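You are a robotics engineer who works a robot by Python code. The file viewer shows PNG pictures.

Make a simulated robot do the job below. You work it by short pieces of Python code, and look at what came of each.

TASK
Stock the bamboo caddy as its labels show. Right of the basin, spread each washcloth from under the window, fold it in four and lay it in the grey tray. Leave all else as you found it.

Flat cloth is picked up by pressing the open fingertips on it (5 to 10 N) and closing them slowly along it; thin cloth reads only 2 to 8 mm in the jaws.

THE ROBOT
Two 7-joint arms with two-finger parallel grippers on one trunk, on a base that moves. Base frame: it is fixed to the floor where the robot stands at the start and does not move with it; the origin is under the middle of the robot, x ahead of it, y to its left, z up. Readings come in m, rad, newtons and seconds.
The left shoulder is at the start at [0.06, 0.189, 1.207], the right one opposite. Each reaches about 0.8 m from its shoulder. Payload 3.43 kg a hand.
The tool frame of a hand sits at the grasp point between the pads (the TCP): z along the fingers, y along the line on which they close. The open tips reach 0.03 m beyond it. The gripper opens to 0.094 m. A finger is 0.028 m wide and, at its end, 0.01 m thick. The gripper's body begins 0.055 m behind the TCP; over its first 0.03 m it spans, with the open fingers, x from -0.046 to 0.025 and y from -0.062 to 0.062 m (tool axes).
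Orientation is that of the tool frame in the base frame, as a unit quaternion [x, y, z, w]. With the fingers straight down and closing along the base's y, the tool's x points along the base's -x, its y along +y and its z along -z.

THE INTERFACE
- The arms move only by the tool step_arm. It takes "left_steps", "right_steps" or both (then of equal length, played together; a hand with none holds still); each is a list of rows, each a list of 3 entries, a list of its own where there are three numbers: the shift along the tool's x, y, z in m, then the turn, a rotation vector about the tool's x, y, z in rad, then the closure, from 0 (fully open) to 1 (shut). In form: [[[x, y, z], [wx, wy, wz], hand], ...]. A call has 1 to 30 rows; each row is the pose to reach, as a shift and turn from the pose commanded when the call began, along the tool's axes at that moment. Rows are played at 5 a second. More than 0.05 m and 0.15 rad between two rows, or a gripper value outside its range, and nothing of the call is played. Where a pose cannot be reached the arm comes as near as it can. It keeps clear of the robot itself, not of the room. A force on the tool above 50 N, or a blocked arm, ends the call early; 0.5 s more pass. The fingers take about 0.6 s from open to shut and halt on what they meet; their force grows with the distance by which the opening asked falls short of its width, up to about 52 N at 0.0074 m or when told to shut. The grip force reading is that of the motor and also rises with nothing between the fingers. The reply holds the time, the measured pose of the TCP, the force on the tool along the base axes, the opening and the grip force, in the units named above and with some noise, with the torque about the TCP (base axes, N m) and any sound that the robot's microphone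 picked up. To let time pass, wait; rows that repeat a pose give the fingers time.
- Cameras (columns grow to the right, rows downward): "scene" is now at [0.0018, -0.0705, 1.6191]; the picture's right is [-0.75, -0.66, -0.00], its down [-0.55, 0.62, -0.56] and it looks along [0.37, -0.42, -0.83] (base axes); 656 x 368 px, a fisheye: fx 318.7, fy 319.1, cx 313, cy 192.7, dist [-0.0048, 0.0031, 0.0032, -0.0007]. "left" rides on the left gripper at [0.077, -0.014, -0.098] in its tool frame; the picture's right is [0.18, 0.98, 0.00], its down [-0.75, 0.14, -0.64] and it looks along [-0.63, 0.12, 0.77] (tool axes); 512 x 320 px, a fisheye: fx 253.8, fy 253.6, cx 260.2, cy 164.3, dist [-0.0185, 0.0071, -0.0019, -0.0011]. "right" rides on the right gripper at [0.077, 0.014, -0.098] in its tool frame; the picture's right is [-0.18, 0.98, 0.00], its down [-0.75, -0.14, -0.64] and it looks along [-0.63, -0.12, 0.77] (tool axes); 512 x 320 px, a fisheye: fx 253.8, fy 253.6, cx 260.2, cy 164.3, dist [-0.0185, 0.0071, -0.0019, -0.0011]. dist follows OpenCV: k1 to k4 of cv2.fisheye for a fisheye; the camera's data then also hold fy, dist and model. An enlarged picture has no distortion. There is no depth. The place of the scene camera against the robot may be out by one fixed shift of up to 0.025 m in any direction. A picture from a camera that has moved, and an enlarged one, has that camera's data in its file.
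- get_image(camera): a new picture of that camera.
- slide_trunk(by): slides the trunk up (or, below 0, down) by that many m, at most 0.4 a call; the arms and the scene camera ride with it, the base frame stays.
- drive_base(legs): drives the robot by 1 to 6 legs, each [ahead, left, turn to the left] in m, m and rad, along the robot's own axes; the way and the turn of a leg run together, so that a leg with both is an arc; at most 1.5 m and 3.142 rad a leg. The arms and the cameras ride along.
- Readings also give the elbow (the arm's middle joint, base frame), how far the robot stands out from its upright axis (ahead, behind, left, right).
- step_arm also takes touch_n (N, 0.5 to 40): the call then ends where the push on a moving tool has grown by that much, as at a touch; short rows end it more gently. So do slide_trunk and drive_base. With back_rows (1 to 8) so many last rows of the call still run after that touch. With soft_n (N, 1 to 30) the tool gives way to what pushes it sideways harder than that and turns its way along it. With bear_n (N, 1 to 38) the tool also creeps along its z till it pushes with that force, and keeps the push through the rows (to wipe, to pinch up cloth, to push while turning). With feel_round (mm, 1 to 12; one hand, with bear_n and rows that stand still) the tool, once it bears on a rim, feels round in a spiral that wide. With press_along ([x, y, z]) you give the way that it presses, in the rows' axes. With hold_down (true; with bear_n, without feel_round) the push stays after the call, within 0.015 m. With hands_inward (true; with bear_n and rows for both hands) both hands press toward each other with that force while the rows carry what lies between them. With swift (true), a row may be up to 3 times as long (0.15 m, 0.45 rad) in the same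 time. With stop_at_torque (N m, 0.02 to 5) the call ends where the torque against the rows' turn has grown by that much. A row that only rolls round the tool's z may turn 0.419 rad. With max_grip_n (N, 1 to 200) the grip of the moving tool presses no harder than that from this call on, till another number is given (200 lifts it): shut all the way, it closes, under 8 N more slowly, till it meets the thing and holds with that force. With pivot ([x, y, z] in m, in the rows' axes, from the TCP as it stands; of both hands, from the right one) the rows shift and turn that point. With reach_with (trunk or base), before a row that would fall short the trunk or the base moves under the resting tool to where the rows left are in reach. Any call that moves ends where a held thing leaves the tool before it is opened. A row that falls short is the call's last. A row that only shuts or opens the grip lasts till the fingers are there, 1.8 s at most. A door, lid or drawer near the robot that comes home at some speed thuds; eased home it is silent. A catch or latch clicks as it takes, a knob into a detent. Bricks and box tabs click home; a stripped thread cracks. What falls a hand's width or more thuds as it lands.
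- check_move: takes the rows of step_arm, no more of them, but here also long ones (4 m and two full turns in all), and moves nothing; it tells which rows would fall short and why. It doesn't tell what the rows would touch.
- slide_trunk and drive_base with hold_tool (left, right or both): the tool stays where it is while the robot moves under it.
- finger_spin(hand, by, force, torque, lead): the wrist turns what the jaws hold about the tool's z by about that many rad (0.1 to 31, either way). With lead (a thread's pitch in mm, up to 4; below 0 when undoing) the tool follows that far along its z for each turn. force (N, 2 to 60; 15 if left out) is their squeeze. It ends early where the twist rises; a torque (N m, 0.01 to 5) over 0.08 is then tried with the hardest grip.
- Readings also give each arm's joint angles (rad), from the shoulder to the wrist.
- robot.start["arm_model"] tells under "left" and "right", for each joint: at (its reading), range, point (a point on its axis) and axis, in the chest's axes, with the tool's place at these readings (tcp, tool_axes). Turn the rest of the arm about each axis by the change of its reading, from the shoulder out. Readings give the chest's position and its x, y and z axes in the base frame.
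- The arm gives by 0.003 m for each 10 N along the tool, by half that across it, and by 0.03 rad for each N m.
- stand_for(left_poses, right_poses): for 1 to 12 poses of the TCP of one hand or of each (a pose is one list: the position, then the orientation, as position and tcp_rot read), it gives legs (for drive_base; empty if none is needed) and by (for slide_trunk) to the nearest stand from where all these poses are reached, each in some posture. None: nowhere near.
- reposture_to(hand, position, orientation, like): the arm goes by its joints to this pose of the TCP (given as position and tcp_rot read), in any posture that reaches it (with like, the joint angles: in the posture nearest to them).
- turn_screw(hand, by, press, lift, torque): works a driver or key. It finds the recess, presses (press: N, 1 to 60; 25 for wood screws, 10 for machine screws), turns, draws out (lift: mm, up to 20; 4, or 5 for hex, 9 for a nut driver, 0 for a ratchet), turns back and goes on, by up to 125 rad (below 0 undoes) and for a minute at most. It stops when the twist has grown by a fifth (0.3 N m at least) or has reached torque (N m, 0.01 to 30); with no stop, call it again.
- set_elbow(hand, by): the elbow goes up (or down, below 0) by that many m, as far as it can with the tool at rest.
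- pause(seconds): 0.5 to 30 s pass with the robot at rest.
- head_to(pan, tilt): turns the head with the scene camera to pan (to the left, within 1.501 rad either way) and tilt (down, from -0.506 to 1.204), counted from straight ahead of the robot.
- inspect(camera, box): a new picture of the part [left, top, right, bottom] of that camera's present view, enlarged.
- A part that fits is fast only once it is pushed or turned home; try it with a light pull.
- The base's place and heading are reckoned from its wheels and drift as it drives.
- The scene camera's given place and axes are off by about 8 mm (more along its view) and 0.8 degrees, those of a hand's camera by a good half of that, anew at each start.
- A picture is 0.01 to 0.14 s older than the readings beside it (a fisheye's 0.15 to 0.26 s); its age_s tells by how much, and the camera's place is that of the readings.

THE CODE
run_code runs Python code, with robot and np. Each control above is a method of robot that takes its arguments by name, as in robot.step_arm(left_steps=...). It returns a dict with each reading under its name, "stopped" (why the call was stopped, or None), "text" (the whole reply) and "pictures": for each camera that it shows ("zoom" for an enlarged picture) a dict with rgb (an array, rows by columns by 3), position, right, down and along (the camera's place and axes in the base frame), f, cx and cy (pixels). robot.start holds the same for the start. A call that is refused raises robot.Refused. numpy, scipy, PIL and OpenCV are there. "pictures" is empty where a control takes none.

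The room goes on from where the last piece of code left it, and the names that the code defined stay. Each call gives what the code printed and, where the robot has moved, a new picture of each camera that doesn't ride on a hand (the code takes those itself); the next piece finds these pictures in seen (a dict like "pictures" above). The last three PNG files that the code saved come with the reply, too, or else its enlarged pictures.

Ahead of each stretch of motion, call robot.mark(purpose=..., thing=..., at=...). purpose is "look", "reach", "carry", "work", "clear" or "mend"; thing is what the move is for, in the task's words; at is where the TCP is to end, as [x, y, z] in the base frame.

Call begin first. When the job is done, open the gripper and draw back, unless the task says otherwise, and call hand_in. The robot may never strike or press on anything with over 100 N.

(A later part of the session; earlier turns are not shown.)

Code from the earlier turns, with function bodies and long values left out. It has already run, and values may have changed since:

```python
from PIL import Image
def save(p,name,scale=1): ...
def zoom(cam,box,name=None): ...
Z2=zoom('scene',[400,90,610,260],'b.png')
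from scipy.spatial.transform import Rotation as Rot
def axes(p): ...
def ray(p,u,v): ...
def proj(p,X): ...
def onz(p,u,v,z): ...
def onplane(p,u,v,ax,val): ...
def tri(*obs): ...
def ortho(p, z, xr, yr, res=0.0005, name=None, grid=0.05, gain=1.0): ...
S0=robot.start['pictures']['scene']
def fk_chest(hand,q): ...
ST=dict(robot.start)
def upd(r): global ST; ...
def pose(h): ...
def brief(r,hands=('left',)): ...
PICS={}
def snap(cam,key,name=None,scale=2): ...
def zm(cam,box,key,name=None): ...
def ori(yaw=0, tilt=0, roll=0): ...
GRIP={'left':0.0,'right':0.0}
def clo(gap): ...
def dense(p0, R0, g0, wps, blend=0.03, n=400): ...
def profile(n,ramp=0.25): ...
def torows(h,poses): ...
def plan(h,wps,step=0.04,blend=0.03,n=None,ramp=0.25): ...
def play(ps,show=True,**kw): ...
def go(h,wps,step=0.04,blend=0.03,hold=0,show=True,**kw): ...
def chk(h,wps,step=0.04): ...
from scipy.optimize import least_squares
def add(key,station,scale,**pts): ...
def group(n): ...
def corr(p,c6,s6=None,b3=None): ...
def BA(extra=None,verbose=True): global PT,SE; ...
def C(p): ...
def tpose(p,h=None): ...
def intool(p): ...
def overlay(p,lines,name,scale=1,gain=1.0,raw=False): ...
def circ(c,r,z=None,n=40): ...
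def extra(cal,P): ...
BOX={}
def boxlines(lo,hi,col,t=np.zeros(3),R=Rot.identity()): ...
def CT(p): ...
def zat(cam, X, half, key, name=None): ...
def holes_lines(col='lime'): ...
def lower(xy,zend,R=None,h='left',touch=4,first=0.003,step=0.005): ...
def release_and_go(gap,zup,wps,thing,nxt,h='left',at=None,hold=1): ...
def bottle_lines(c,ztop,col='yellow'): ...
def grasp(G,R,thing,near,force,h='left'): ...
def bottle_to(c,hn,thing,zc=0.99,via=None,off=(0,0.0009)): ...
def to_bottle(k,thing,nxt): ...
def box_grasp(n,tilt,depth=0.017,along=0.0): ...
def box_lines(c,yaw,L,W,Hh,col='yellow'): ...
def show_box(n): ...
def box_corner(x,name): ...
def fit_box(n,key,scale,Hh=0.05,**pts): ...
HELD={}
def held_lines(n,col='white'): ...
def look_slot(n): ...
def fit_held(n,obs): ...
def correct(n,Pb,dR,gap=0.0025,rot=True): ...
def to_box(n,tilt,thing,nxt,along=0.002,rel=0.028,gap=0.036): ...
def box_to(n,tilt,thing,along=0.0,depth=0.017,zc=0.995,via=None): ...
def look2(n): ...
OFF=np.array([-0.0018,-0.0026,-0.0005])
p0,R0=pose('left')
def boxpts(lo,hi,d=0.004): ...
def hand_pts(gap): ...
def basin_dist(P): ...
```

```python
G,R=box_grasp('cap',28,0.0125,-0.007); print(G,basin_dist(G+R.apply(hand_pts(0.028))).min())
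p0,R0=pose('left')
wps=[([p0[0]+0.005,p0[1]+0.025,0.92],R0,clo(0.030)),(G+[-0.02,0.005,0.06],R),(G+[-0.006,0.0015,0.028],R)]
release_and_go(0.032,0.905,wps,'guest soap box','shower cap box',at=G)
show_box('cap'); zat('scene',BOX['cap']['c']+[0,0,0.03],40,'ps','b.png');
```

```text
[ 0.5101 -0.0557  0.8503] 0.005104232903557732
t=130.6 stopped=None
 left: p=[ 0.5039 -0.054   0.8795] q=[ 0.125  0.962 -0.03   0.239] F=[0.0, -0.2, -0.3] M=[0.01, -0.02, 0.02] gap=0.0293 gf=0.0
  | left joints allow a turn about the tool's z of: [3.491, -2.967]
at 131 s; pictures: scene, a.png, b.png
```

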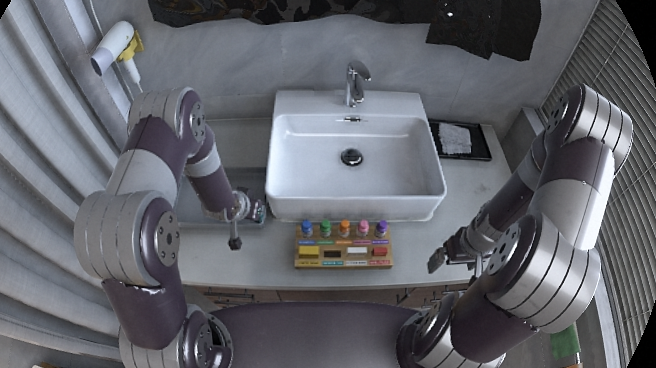

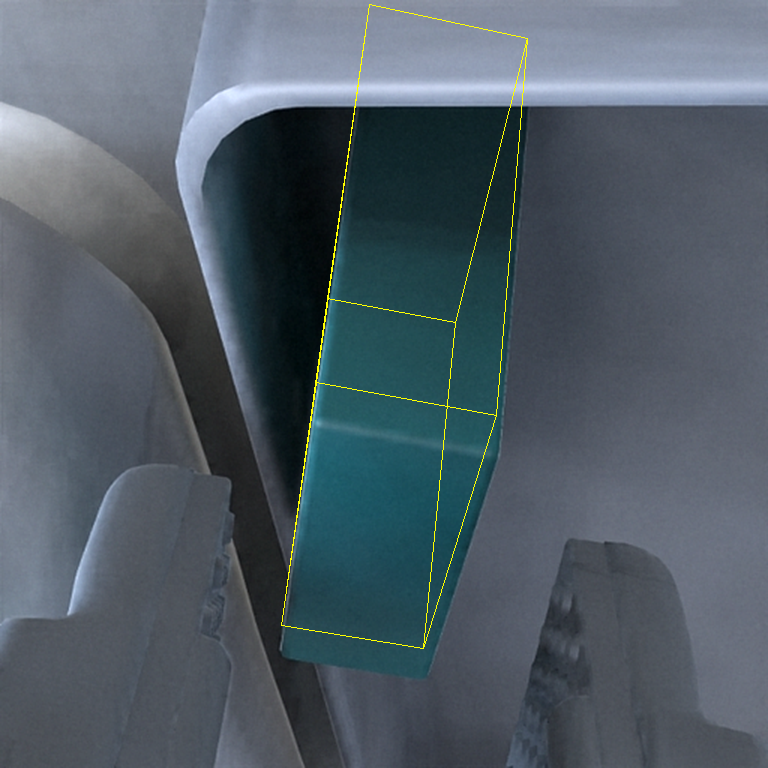

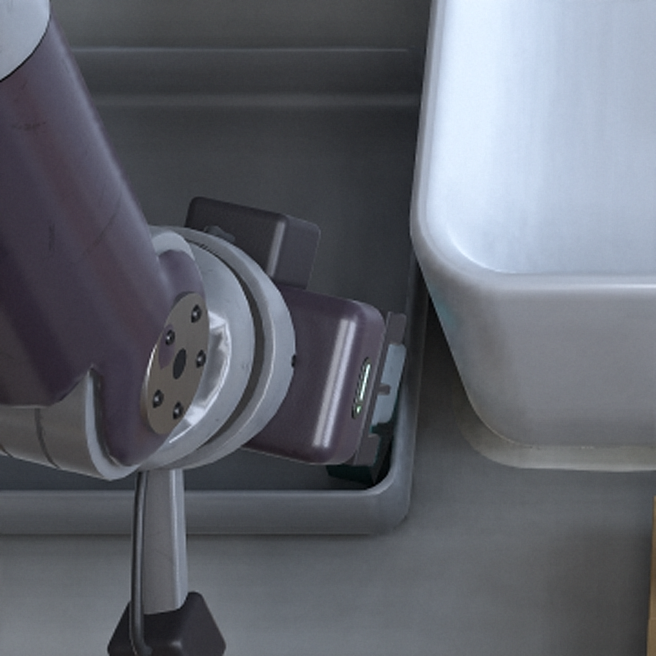

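```python
B=BOX['cap']; q=C('h'); pts=dict(FR=(312,421),FL=(500,458),BR=(280,657),BL=(428,680))
x0=np.array([B['c'][0],B['c'][1],B['yaw'],0.7815,0.044,0.018,0.052])
def res(x): return np.r_[np.concatenate([proj(q,box_corner(x,k))-(np.array(v)+0.5)/1.5+0.5 for k,v in pts.items()])/1.5,(x-x0)/[0.002,0.002,2,0.002,0.0007,0.0007,0.001]]
s=least_squares(res,x0,x_scale=[.001,.001,1,.001,.001,.001,.001]); x=s.x; print(x,s.fun.round(1))
B.update(c=np.array([x[0],x[1],x[3]+x[6]]),yaw=x[2],L=x[4],W=x[5],H=x[6])
G,R=box_grasp('cap',28,0.0135,-0.007); print(G,basin_dist(G+R.apply(hand_pts(0.029))).min())
robot.mark(purpose='reach',thing='shower cap box',at=[float(v) for v in G])
r=go('left',[(G+[0,0,0.018],R),(G,R)],step=0.008,blend=0.005,touch_n=4)
zat('scene',BOX['cap']['c']+[0,0,0.03],40,'ps','b.png'); zat('left',B['c'],55,'h','a.png');
```

```text
[  0.5323  -0.0609 -14.4008   0.7832   0.0437   0.0181   0.0524] [ 0.1  0.7  0.2 -1.  -0.2  0.  -0.1  0.1  0.9  0.1  0.1  0.8 -0.4  0.2  0.4]
[ 0.5119 -0.0556  0.8526] 0.004381930982402655
t=132.2 stopped=None
 left: p=[ 0.5119 -0.0553  0.8524] q=[ 0.121  0.962 -0.028  0.243] F=[-0.4, -0.2, -0.1] M=[0.01, -0.05, 0.01] gap=0.0293 gf=0.2
  | left joints allow a turn about the tool's z of: [3.491, -2.967]
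at 132 s; pictures: scene, b.png, a.png
```

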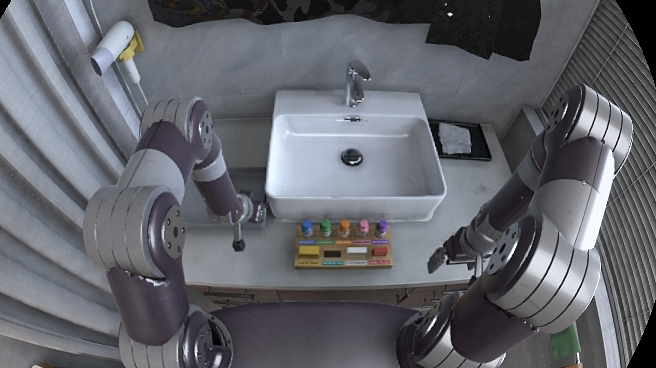

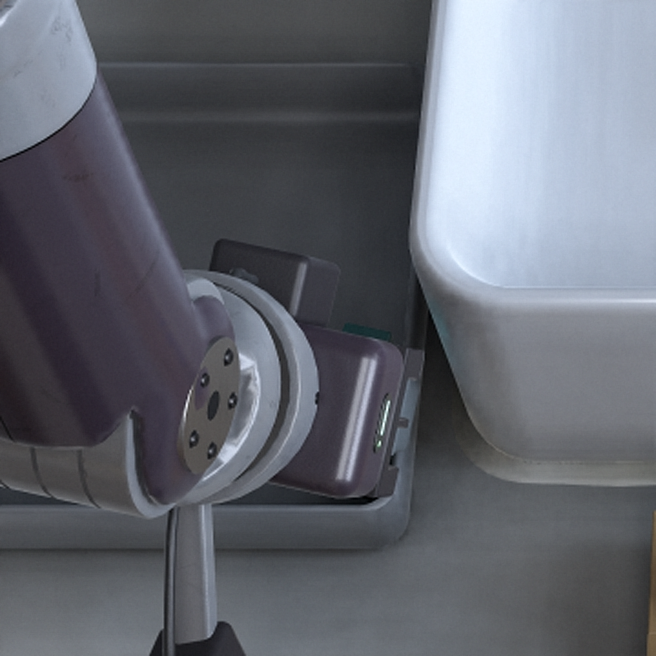

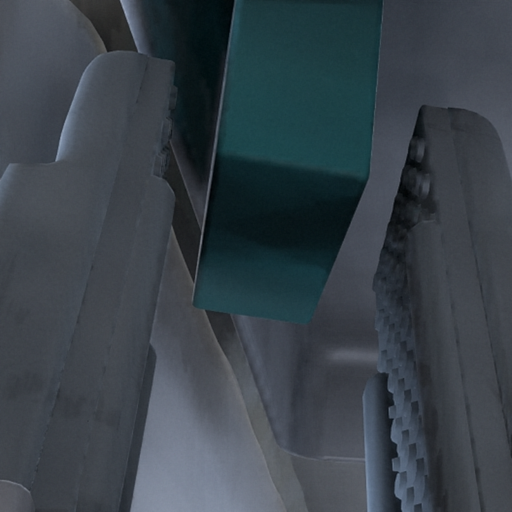

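```python
n='cap'; p0,R0=pose('left')
r=play({'left':[(p0,R0,1.0)]},max_grip_n=7)
assert 0.014<r['left_finger_gap']<0.021
t,Rt=pose('left'); pb=Rt.inv().apply(np.array([B['c'][0],B['c'][1],B['c'][2]-B['H']])-t); pb[1]=0
Rb=R.inv()*Rot.from_euler('z',B['yaw'],degrees=True); HELD[n]=(pb,Rb)
R2=ori(B['syaw']-0.5,28); T=B['slot']+[0,0,0.008]+OFF-R2.apply(pb)
wps=[(t+[-0.004,0.004,0.055],R),([0.455,-0.09,0.955],ori(-35,28)),([T[0],T[1],0.95],R2),(T,R2)]
ps=plan('left',wps,blend=0.03); print([round(float(basin_dist(np.r_[p+Rr.apply(hand_pts(0.018)),p+Rr.apply(pb)+(Rr*Rb).apply(boxpts([-.022,-.009,0],[.022,.009,.052]))]).min()),3) for p,Rr,g in ps])
robot.mark(purpose='carry',thing='shower cap box',at=[float(T[0]),float(T[1]),float(T[2]-0.028)])
play({'left':ps+[ps[-1]]*2}); look2(n)
```

```text
t=133.8 stopped=None
 left: p=[ 0.5114 -0.0553  0.8525] q=[ 0.12   0.963 -0.03   0.241] F=[-0.3, -0.2, 0.3] M=[0.02, -0.02, 0.02] gap=0.0172 gf=6.3
  | left joints allow a turn about the tool's z of: [3.491, -2.967]
[0.011, 0.013, 0.007, 0.005, 0.015, 0.027, 0.038, 0.049, 0.061, 0.072, 0.082, 0.091, 0.082, 0.066, 0.061]
t=137.3 stopped=None
 left: p=[ 0.4    -0.249   0.8846] q=[ 0.694  0.678 -0.174  0.17 ] F=[-0.1, 0.0, -0.2] M=[-0.01, -0.02, 0.02] gap=0.0175 gf=6.8
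  | left joints allow a turn about the tool's z of: [3.84, -3.142]
at 137 s; pictures: scene, a.png, b.png
```

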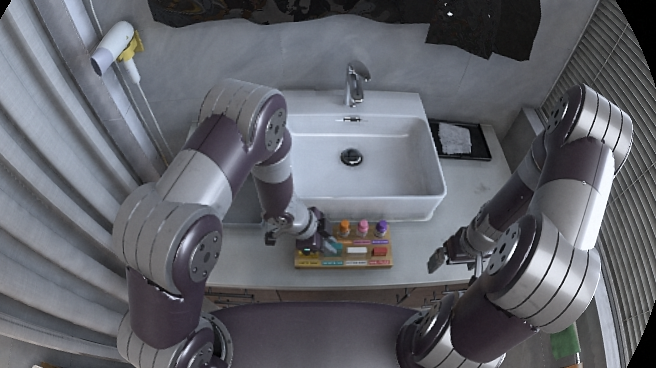

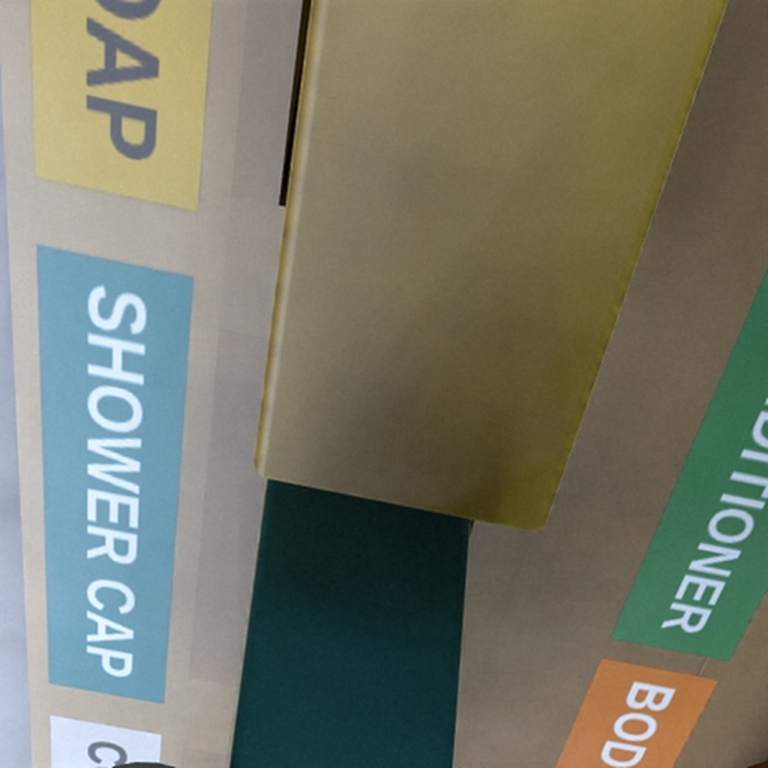

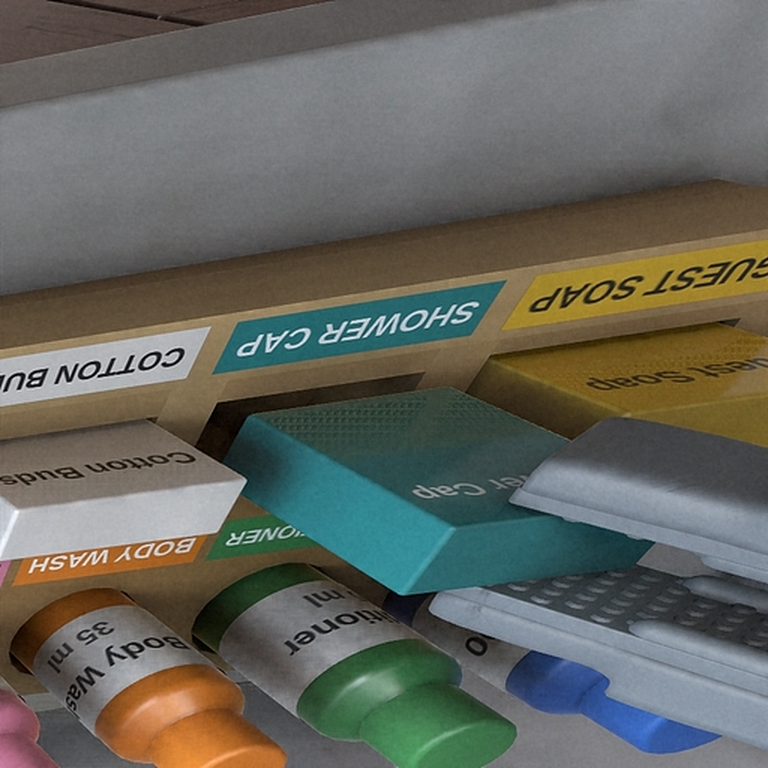

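```python
zat('scene',BOX['cap']['slot'],27,'ps'); overlay('ps',[],'a.png',1.5,1.3)
overlay('ps',holes_lines()+held_lines('cap'),'b.png',1.5,1.3)
zat('left',BOX['cap']['slot']+[0,0.0,0.03],70,'pl'); overlay('pl',holes_lines()+held_lines('cap'),'c.png',1.5,1.3)
```

```text
at 137 s; pictures: a.png, b.png, c.png
```

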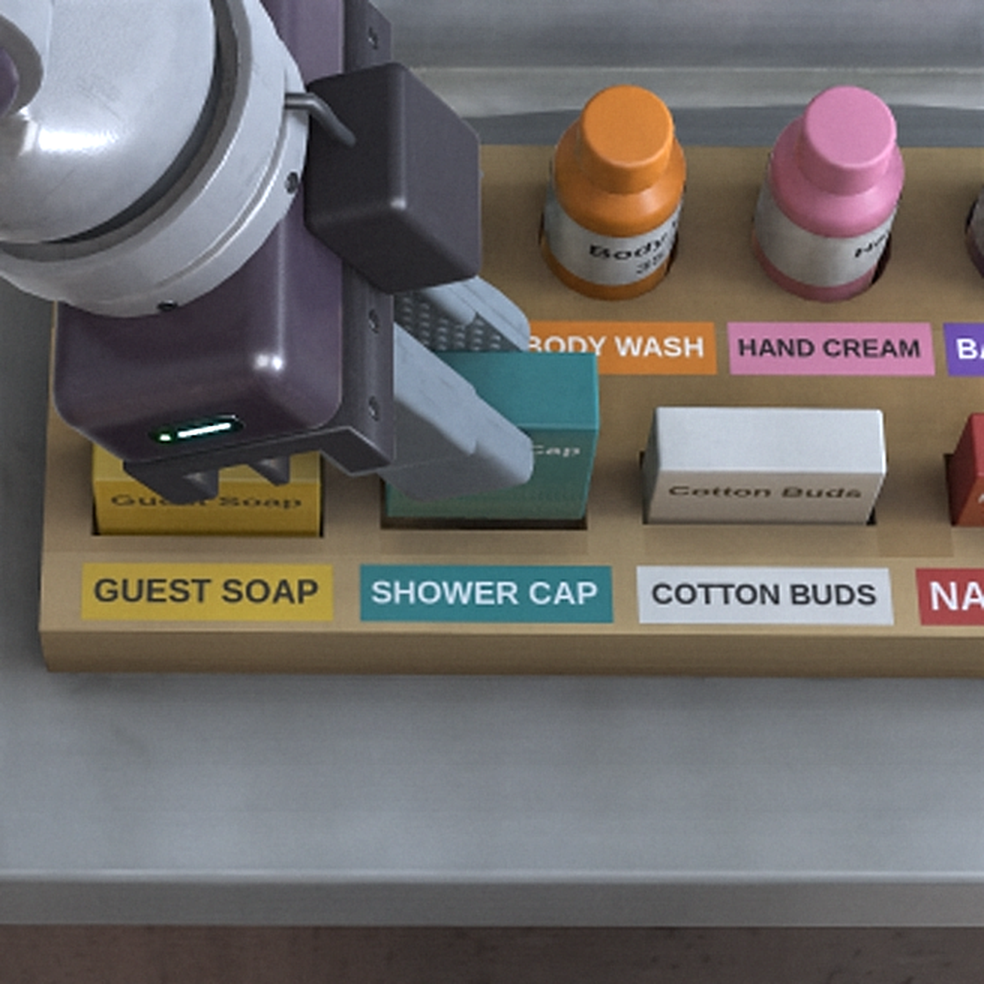

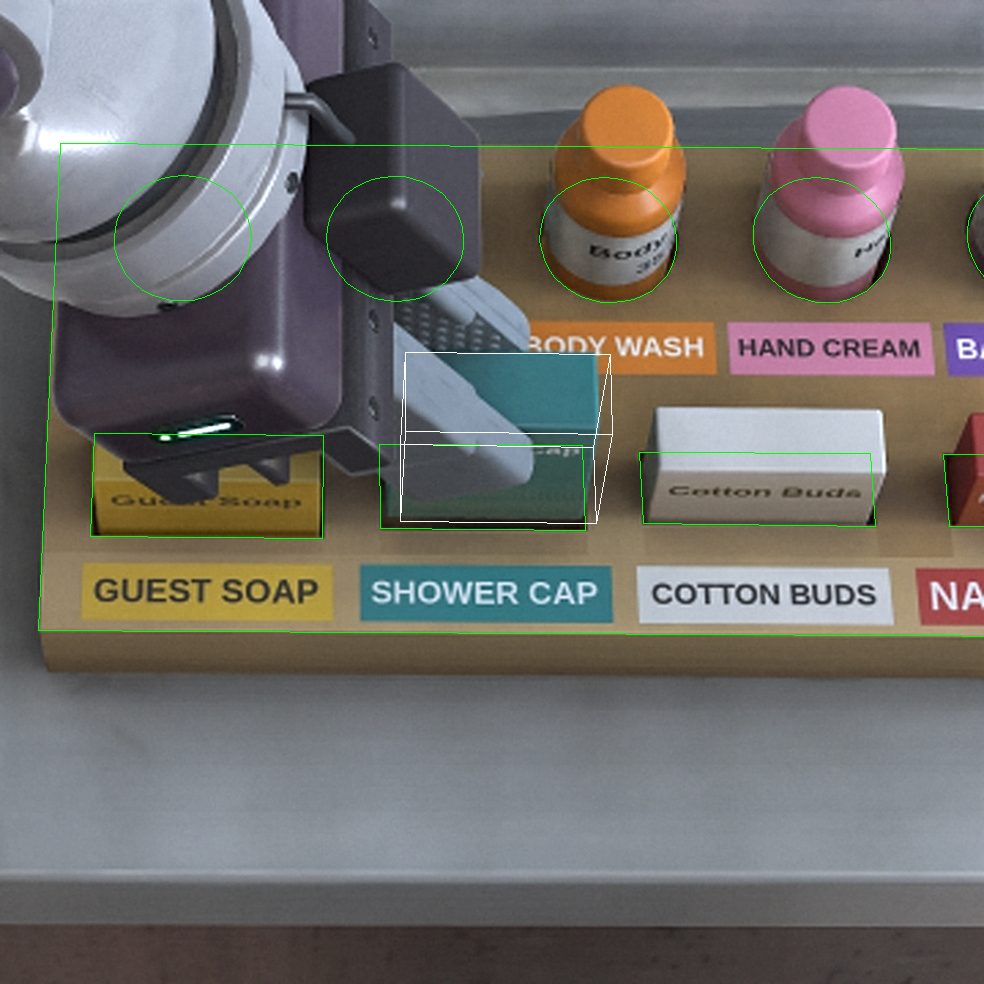

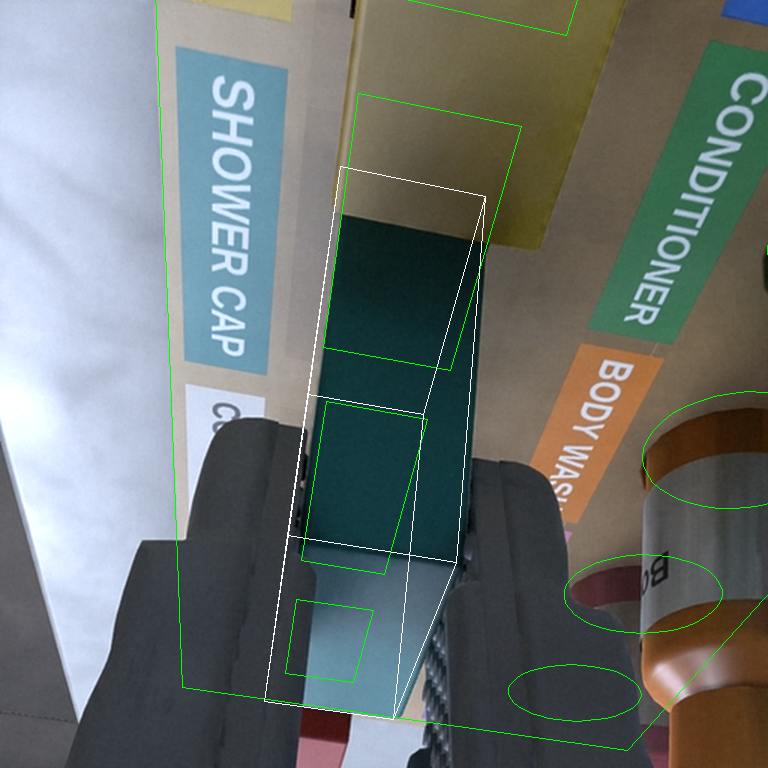

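```python
Pb,dR=fit_held('cap',{'ps':(1.5,dict(cap_FL=(381,527),cap_FR=(588,529),soap_FL=(92,534),soap_FR=(324,536),buds_FR=(876,524),FRb=(387,517),BRb=(585,519),BR=(599,427),BL=(598,353))),
 'pr':(1.5,dict(cap_FR=(219,403),cap_FL=(426,372),soap_FL=(741,318),soap_FR=(491,355),buds_FL=(159,418),BRb=(249,415),FRb=(451,385),BR=(450,527),BL=(401,596),FL=(632,568)))})
```

```text
box shift [ 0.001   0.0034 -0.0011] rot deg [0.7732 0.2423 0.7098] max res 1.7 rms 0.53
ps [-0.0001  0.      0.0001  0.0003  0.0004  0.0003]
pr [-0.0002 -0.0004 -0.0001 -0.0005 -0.0001 -0.0011]
bottom - slot [-0.0013  0.0003  0.0067] turn needed deg [-0.6211 -0.2465 -0.2441]
at 137 s; pictures: none, as the robot has not moved
```

```python
p0,R0=pose('left')
r=lower([p0[0]+0.0012,p0[1]-0.0001],0.851,R0,first=0.002,step=0.004,touch=3)
zat('scene',BOX['cap']['slot'],27,'ps','a.png'); zat('right',BOX['cap']['slot'],36,'pr','b.png');
```

```text
t=139.8 stopped=stopped in row 9 (left hand): the force on the tool changed by as much as was asked; the commanded pose now lies on the row's line, as far along as the tool got
 left: p=[ 0.4021 -0.2494  0.8549] q=[ 0.694  0.678 -0.174  0.17 ] F=[0.0, -0.1, 0.0] M=[0.01, -0.01, 0.02] gap=0.0175 gf=6.5
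  | left joints allow a turn about the tool's z of: [3.84, -3.142] | stopped in row 9 (left hand): the force on the tool changed by as much as was asked; the commanded pose now lies on the row's line, as far along as the tool got
at 140 s; pictures: scene, a.png, b.png
```

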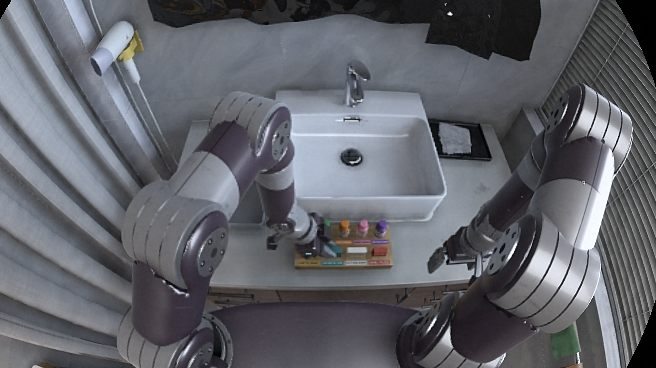

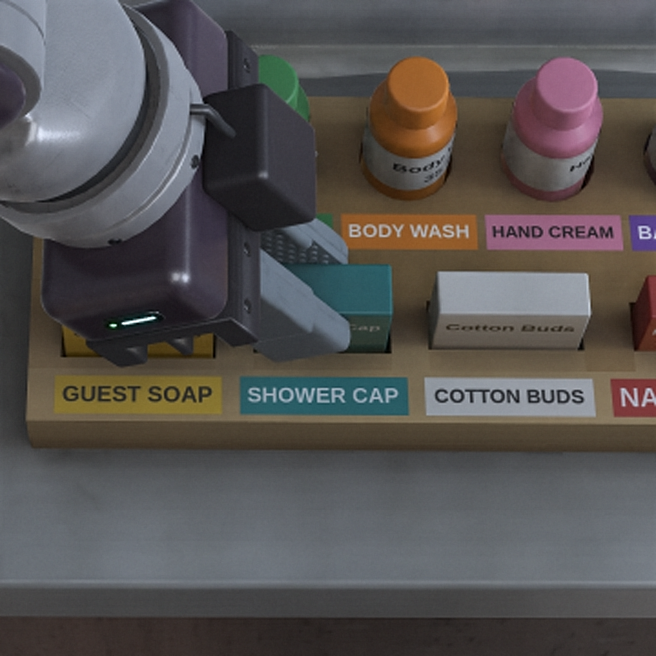

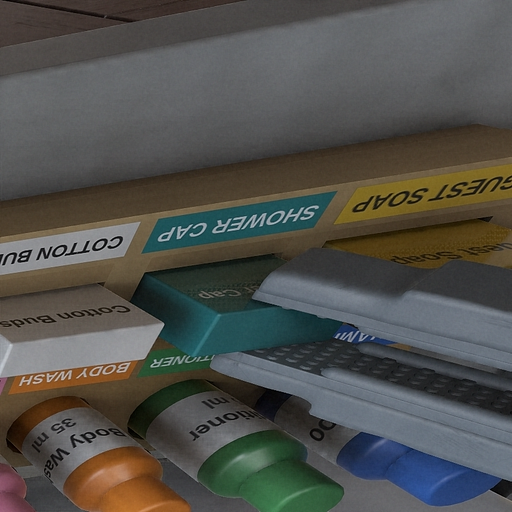

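```python
p0,R0=pose('left'); T=[0.36,-0.06,1.0]
robot.mark(purpose='clear',thing='shower cap box',at=T)
GRIP['left']=clo(0.029)
ps=[(p0,R0,GRIP['left'])]*2+plan('left',[(p0+[0,0.012,0.07],R0,clo(0.029)),(T,ori(0,0),clo(0.05))])
play({'left':ps})
snap('scene','S3'); zm('scene',[285,200,400,290],'S3cad','a.png')
zm('scene',[420,110,560,300],'S3cnt','b.png')
zm('scene',[510,268,610,368],'S3g','c.png');
```

```text
t=145.8 stopped=None
 left: p=[ 0.3617 -0.0679  0.9968] q=[ 0.04   0.999 -0.011  0.011] F=[0.1, -0.4, 0.2] M=[0.05, 0.01, 0.01] gap=0.0503 gf=0.0
  | left hand out of reach, approached as far as the arm can: row 17 (row 17: joint 4, 5 at its end (1 is at the shoulder); short by 0.005 m and 0.035 rad) | left joints allow a turn about the tool's z of: [5.934, -2.094]
at 146 s; pictures: scene, a.png, b.png, c.png
```

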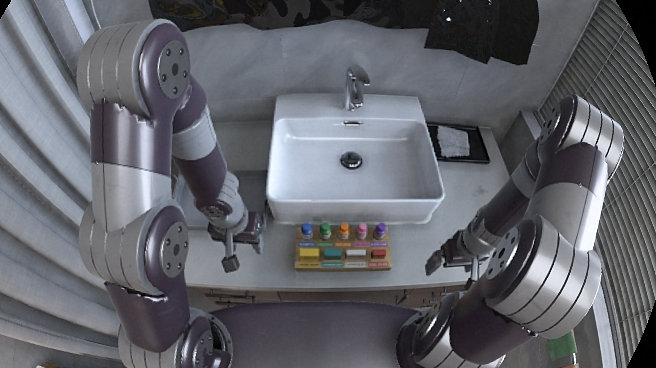

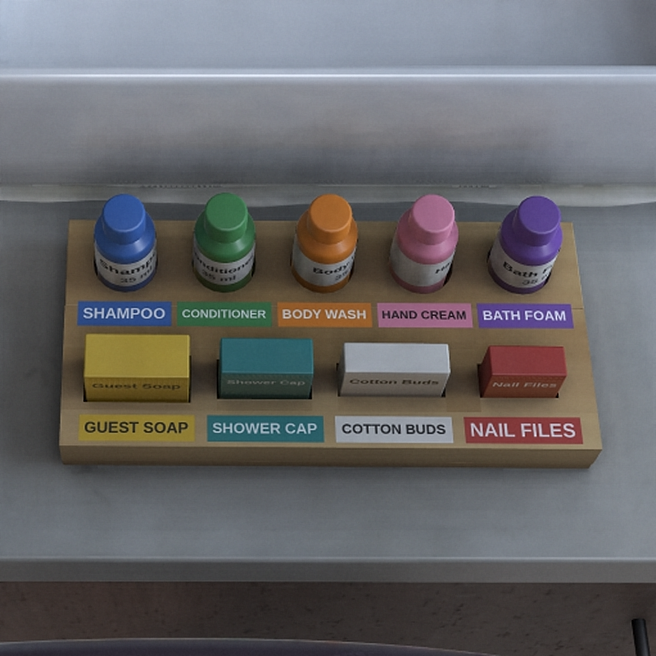

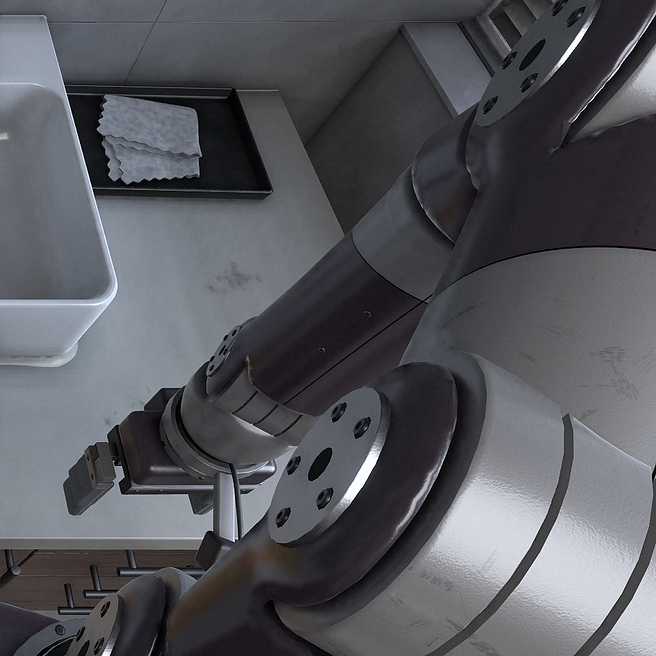

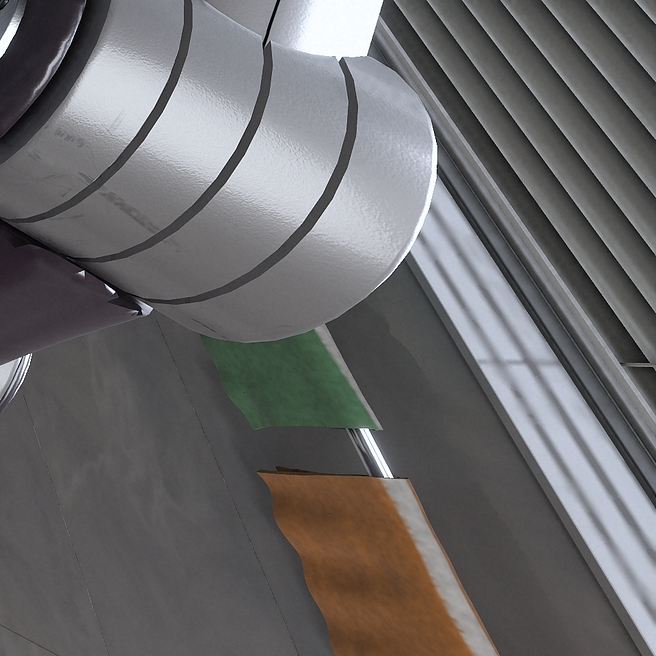

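```python
print(ST['left_joint angles'],ST['chest position'],ST['robot x, y, heading'])
for k,p,c in (('Z2',Z2,'scene'),('S0',S0,'scene')):
    p=dict(p); p['cam']=c; p['st']={kk:v for kk,v in robot.start.items() if kk not in('text','pictures','arm_model')}; PICS[k]=p
print('floor line',[onz(C('Z2'),u,v,0) for u,v in((2,440),(140,534),(262,615))])
print('green top',tri((C('Z2'),168,287),(C('S3g'),383,430)),'orange top',tri((C('Z2'),187,298),(C('S3g'),409,479)))
print('orange low',tri((C('Z2'),158,346),(C('S3g'),257,472)),'green low',tri((C('Z2'),142,332),(C('S3g'),250,428)))
print('counter BR',onz(C('S3cnt'),278,92,0.777),'right edge',onz(C('S3cnt'),343,230,0.777),'front',onz(C('S3cnt'),100,537,0.777),'corner',onz(C('R1'),67/2,268/2,0.777),onz(C('S0'),403,124,0.777))
print('black tray front',onz(C('S3cnt'),265,198,0.777),onz(C('S3cnt'),110,196,0.777),'basin rim',onz(C('S3cnt'),116,280,0.907),onz(C('S3cnt'),70,100,0.907),'foot',onz(C('S3cnt'),78,350,0.777))
zm('right',[0,30,110,180],'R1g','a.png')
save(PICS['S0'],'b.png',2)
ortho(C('S3'),0.777,(0.2,1.0),(-1.2,0.35),0.00125,'c.png',0.1,1.2);
```

```text
[-0.155, 0.572, -0.014, 2.559, -1.485, -0.021, 1.555] [0.0601, -0.2162, 1.2221] [0.0564, -0.211, 0.005]
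floor line [array([ 0.1805, -1.0415,  0.    ]), array([-0.277, -1.039,  0.   ]), array([-0.613 , -1.0425,  0.    ])]
green top (array([ 0.0296, -0.9545,  0.8706]), [0.0034, 0.0034]) orange top (array([-0.0046, -0.9779,  0.8473]), [0.0043, 0.0043])
orange low (array([-0.0113, -0.9307,  0.7624]), [0.0057, 0.0057]) green low (array([ 0.0231, -0.928 ,  0.7779]), [0.0039, 0.0039])
counter BR [ 0.9271 -0.9441  0.777 ] right edge [ 0.6929 -0.9441  0.777 ] front [ 0.3214 -0.5615  0.777 ] corner [ 0.32   -0.9353  0.777 ] [ 0.3175 -0.9561  0.777 ]
black tray front [ 0.7434 -0.8652  0.777 ] [ 0.7488 -0.6712  0.777 ] basin rim [ 0.5414 -0.5826  0.907 ] [ 0.7887 -0.588   0.907 ] foot [ 0.5302 -0.5841  0.777 ]
at 146 s; pictures: a.png, b.png, c.png
```

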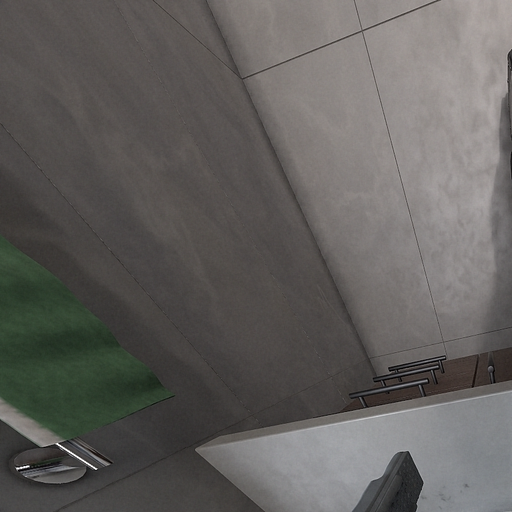

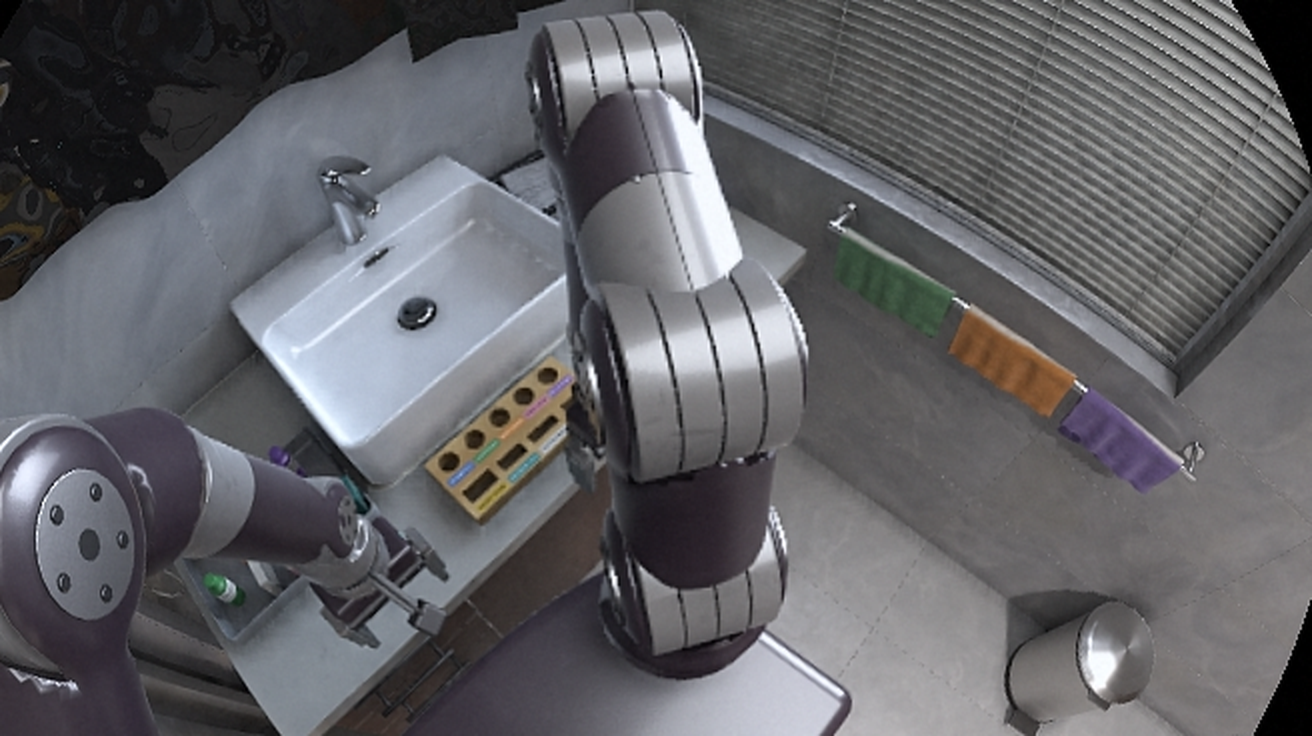

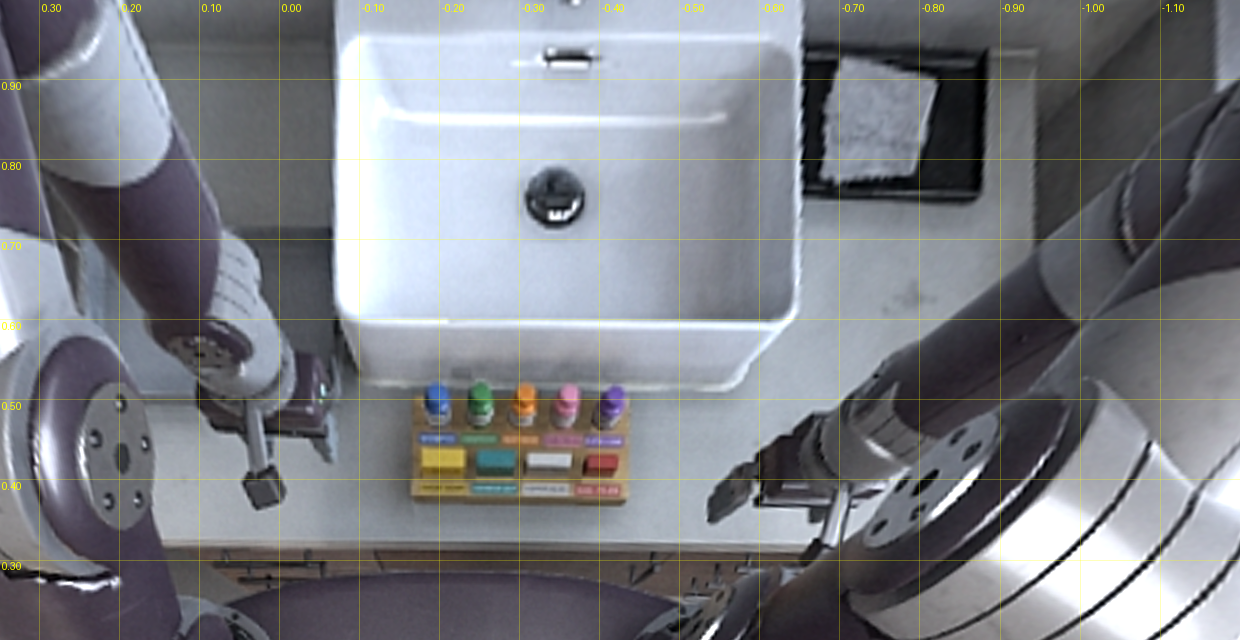

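```python
print('rail end',tri((C('R1g'),106,465),(C('Z2'),33,227)),'green top',tri((C('R1g'),50,445),(C('Z2'),50,231)),'green low',tri((C('R1g'),175,395),(C('Z2'),37,278)),'rose',tri((C('R1g'),48,467),(C('Z2'),53,214)))
for nm,uv in dict(g_top0=(50,231),g_top1=(167,289),o_top0=(186,300),o_top1=(329,372),p_top0=(347,381),p_top1=(529,474),rail_end=(557,497)).items(): print(nm,onplane(C('Z2'),*uv,1,-0.965))
for nm,uv in dict(g0=(37,278),g1=(142,332),o0=(158,346),o1=(290,413),p0=(304,421),p1=(455,509)).items(): print(nm,onplane(C('Z2'),*uv,1,-0.955))
print('sill',[onplane(C('Z2'),u,v,1,-1.03) for u,v in((0,158),(506,397))])
ortho(C('S0'),0.0,(-1.2,0.5),(-1.2,0.4),0.002,'a.png',0.1,1.2);
zm('right',[0,40,60,150],'R1g2','b.png');
Image.fromarray(PICS['Z2']['rgb']).crop((280,350,580,540)).resize((1200,760),Image.LANCZOS).point(lambda v:min(255,int(v*1.6))).save('c.png')
```

```text
rail end (array([ 0.306 , -1.013 ,  0.8102]), [0.0027, 0.0027]) green top (array([ 0.2698, -1.0083,  0.8247]), [0.0035, 0.0035]) green low (array([ 0.2647, -1.0372,  0.6696]), [0.0003, 0.0003]) rose (array([ 0.2921, -1.0622,  0.82  ]), [0.0035, 0.0035])
g_top0 [ 0.2546 -0.965   0.859 ]
g_top1 [ 0.0268 -0.965   0.8598]
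o_top0 [-0.0084 -0.965   0.857 ]
o_top1 [-0.2383 -0.965   0.8562]
p_top0 [-0.2644 -0.965   0.8562]
p_top1 [-0.5024 -0.965   0.8533]
rail_end [-0.5462 -0.965   0.8396]
g0 [ 0.2421 -0.955   0.7494]
g1 [ 0.0205 -0.955   0.7551]
o0 [-0.0164 -0.955   0.7433]
o1 [-0.2471 -0.955   0.752 ]
p0 [-0.2703 -0.955   0.7511]
p1 [-0.5019 -0.955   0.7387]
sill [array([ 0.4178, -1.03  ,  0.9071]), array([-0.4276, -1.03  ,  0.9005])]
at 146 s; pictures: a.png, b.png, c.png
```

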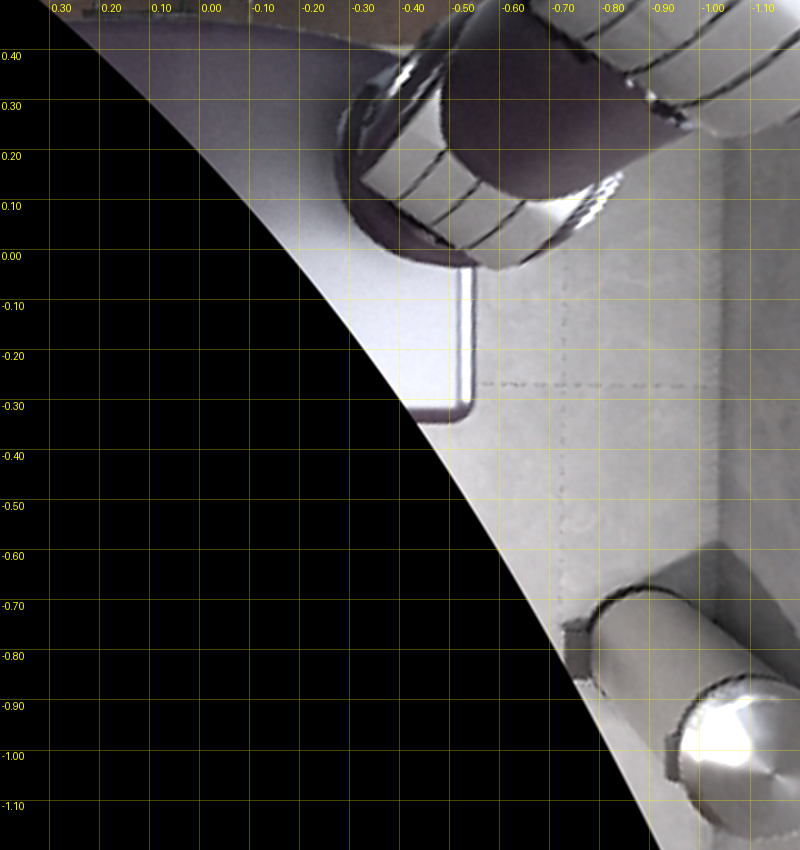

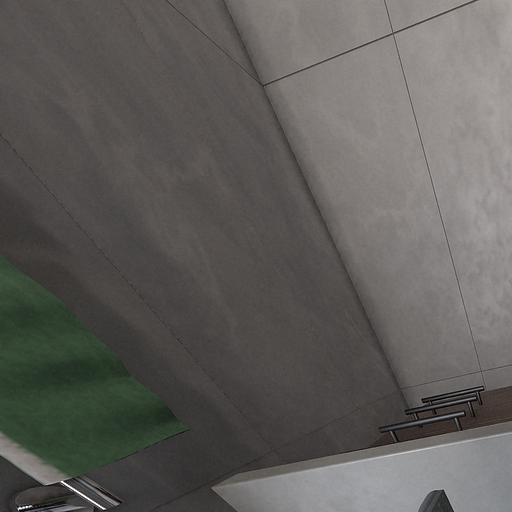

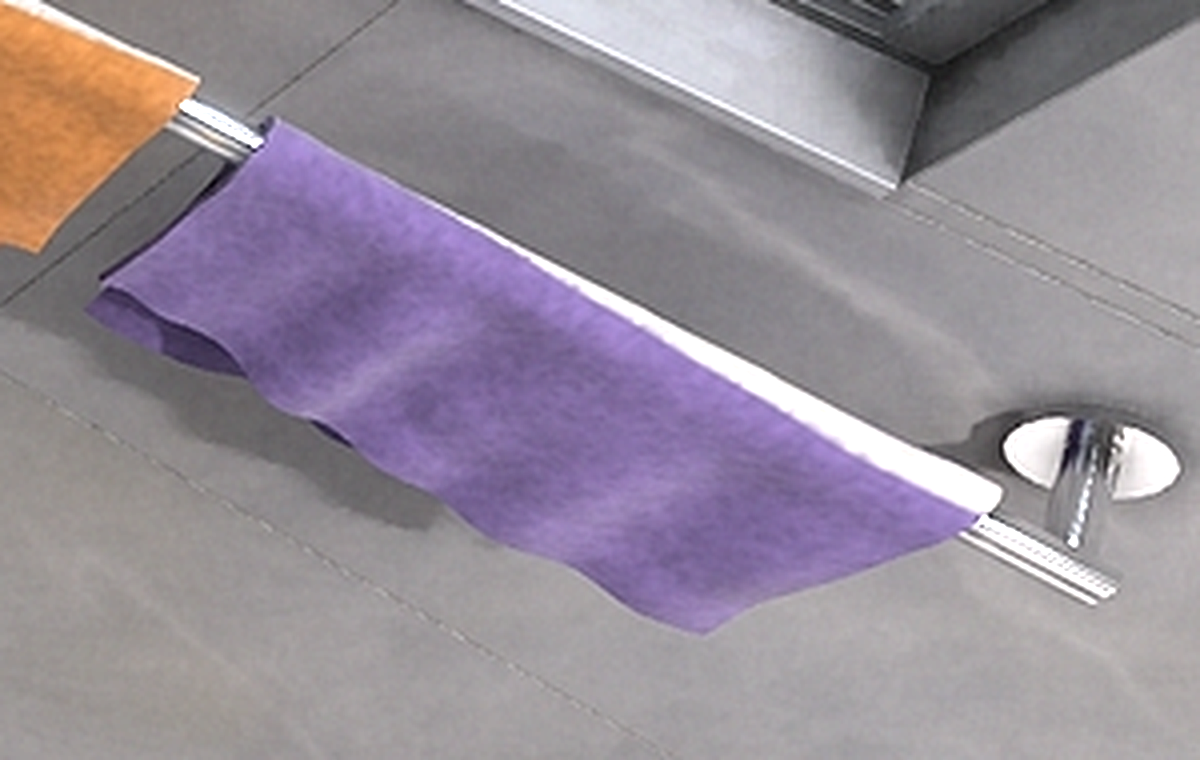

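```python
robot.mark(purpose='look',thing='washcloths under the window',at=[float(v) for v in pose('right')[0]])
r=upd(robot.head_to(pan=-1.5,tilt=0.9))
p=snap('scene','S4','a.png'); print({k:v for k,v in p.items() if k in('position','along')})
ortho(C('S4'),0.0,(-1.4,0.6),(-1.2,0.4),0.002,'b.png',0.1,1.2);
```

```text
{'position': array([ 0.008 , -0.3138,  1.6409]), 'along': array([ 0.0472, -0.6173, -0.7853])}
at 148 s; pictures: scene, a.png, b.png
```

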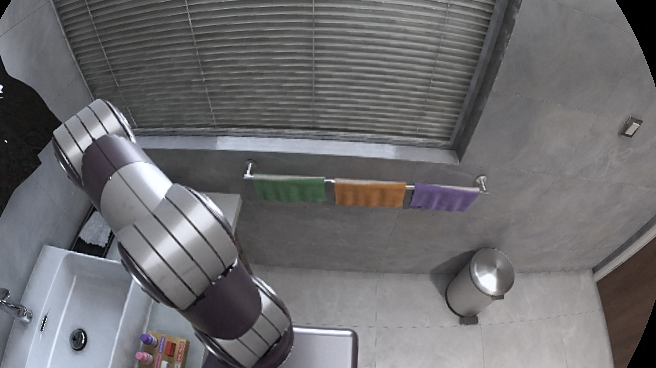

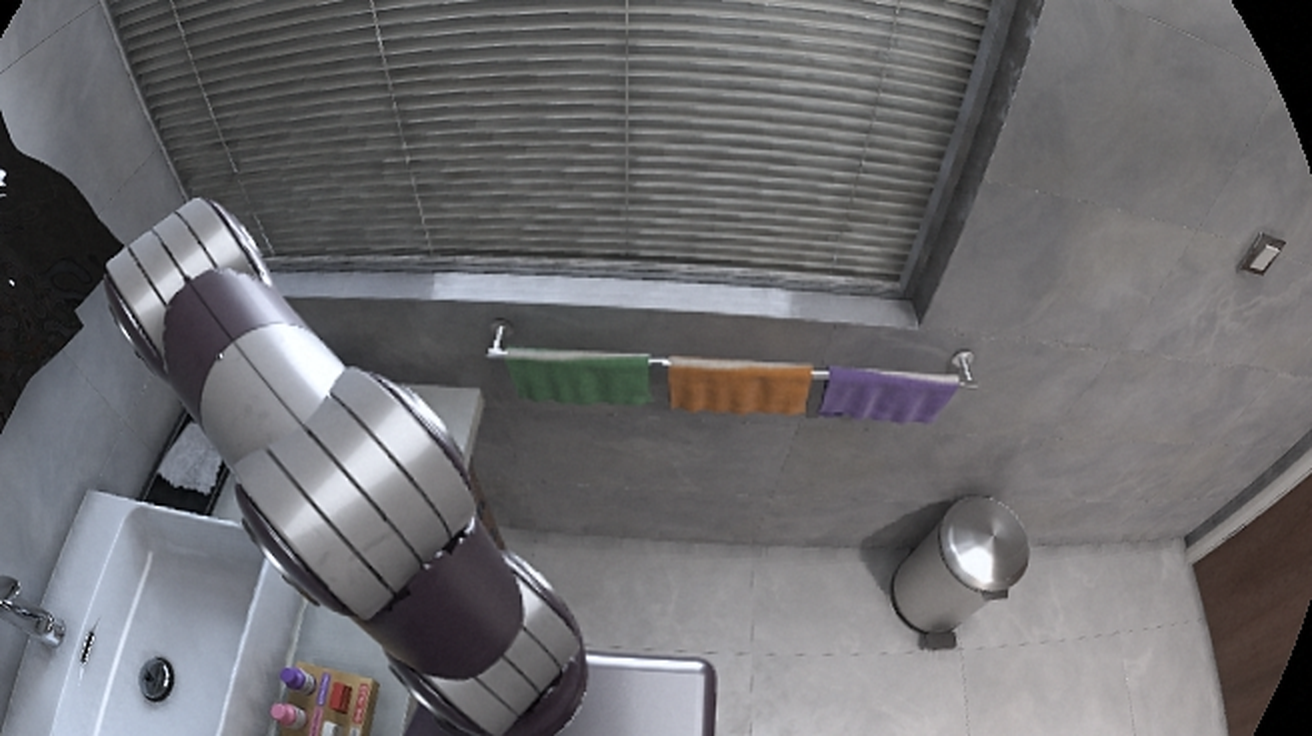

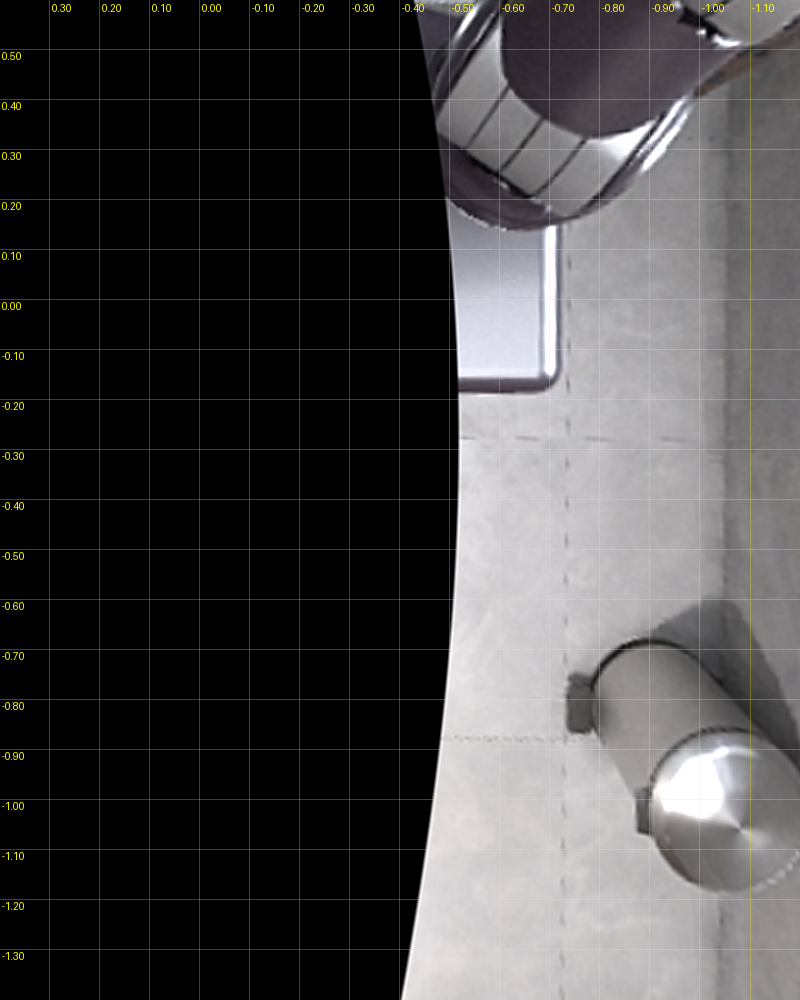

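```python
zm('scene',[238,140,338,240],'S4g'); overlay('S4g',[],'a.png',1.5,1.5)
zm('scene',[320,145,420,245],'S4o'); overlay('S4o',[],'b.png',1.5,1.5)
zm('scene',[398,148,498,248],'S4p'); overlay('S4p',[],'c.png',1.5,1.5)
```

```text
at 148 s; pictures: a.png, b.png, c.png
```

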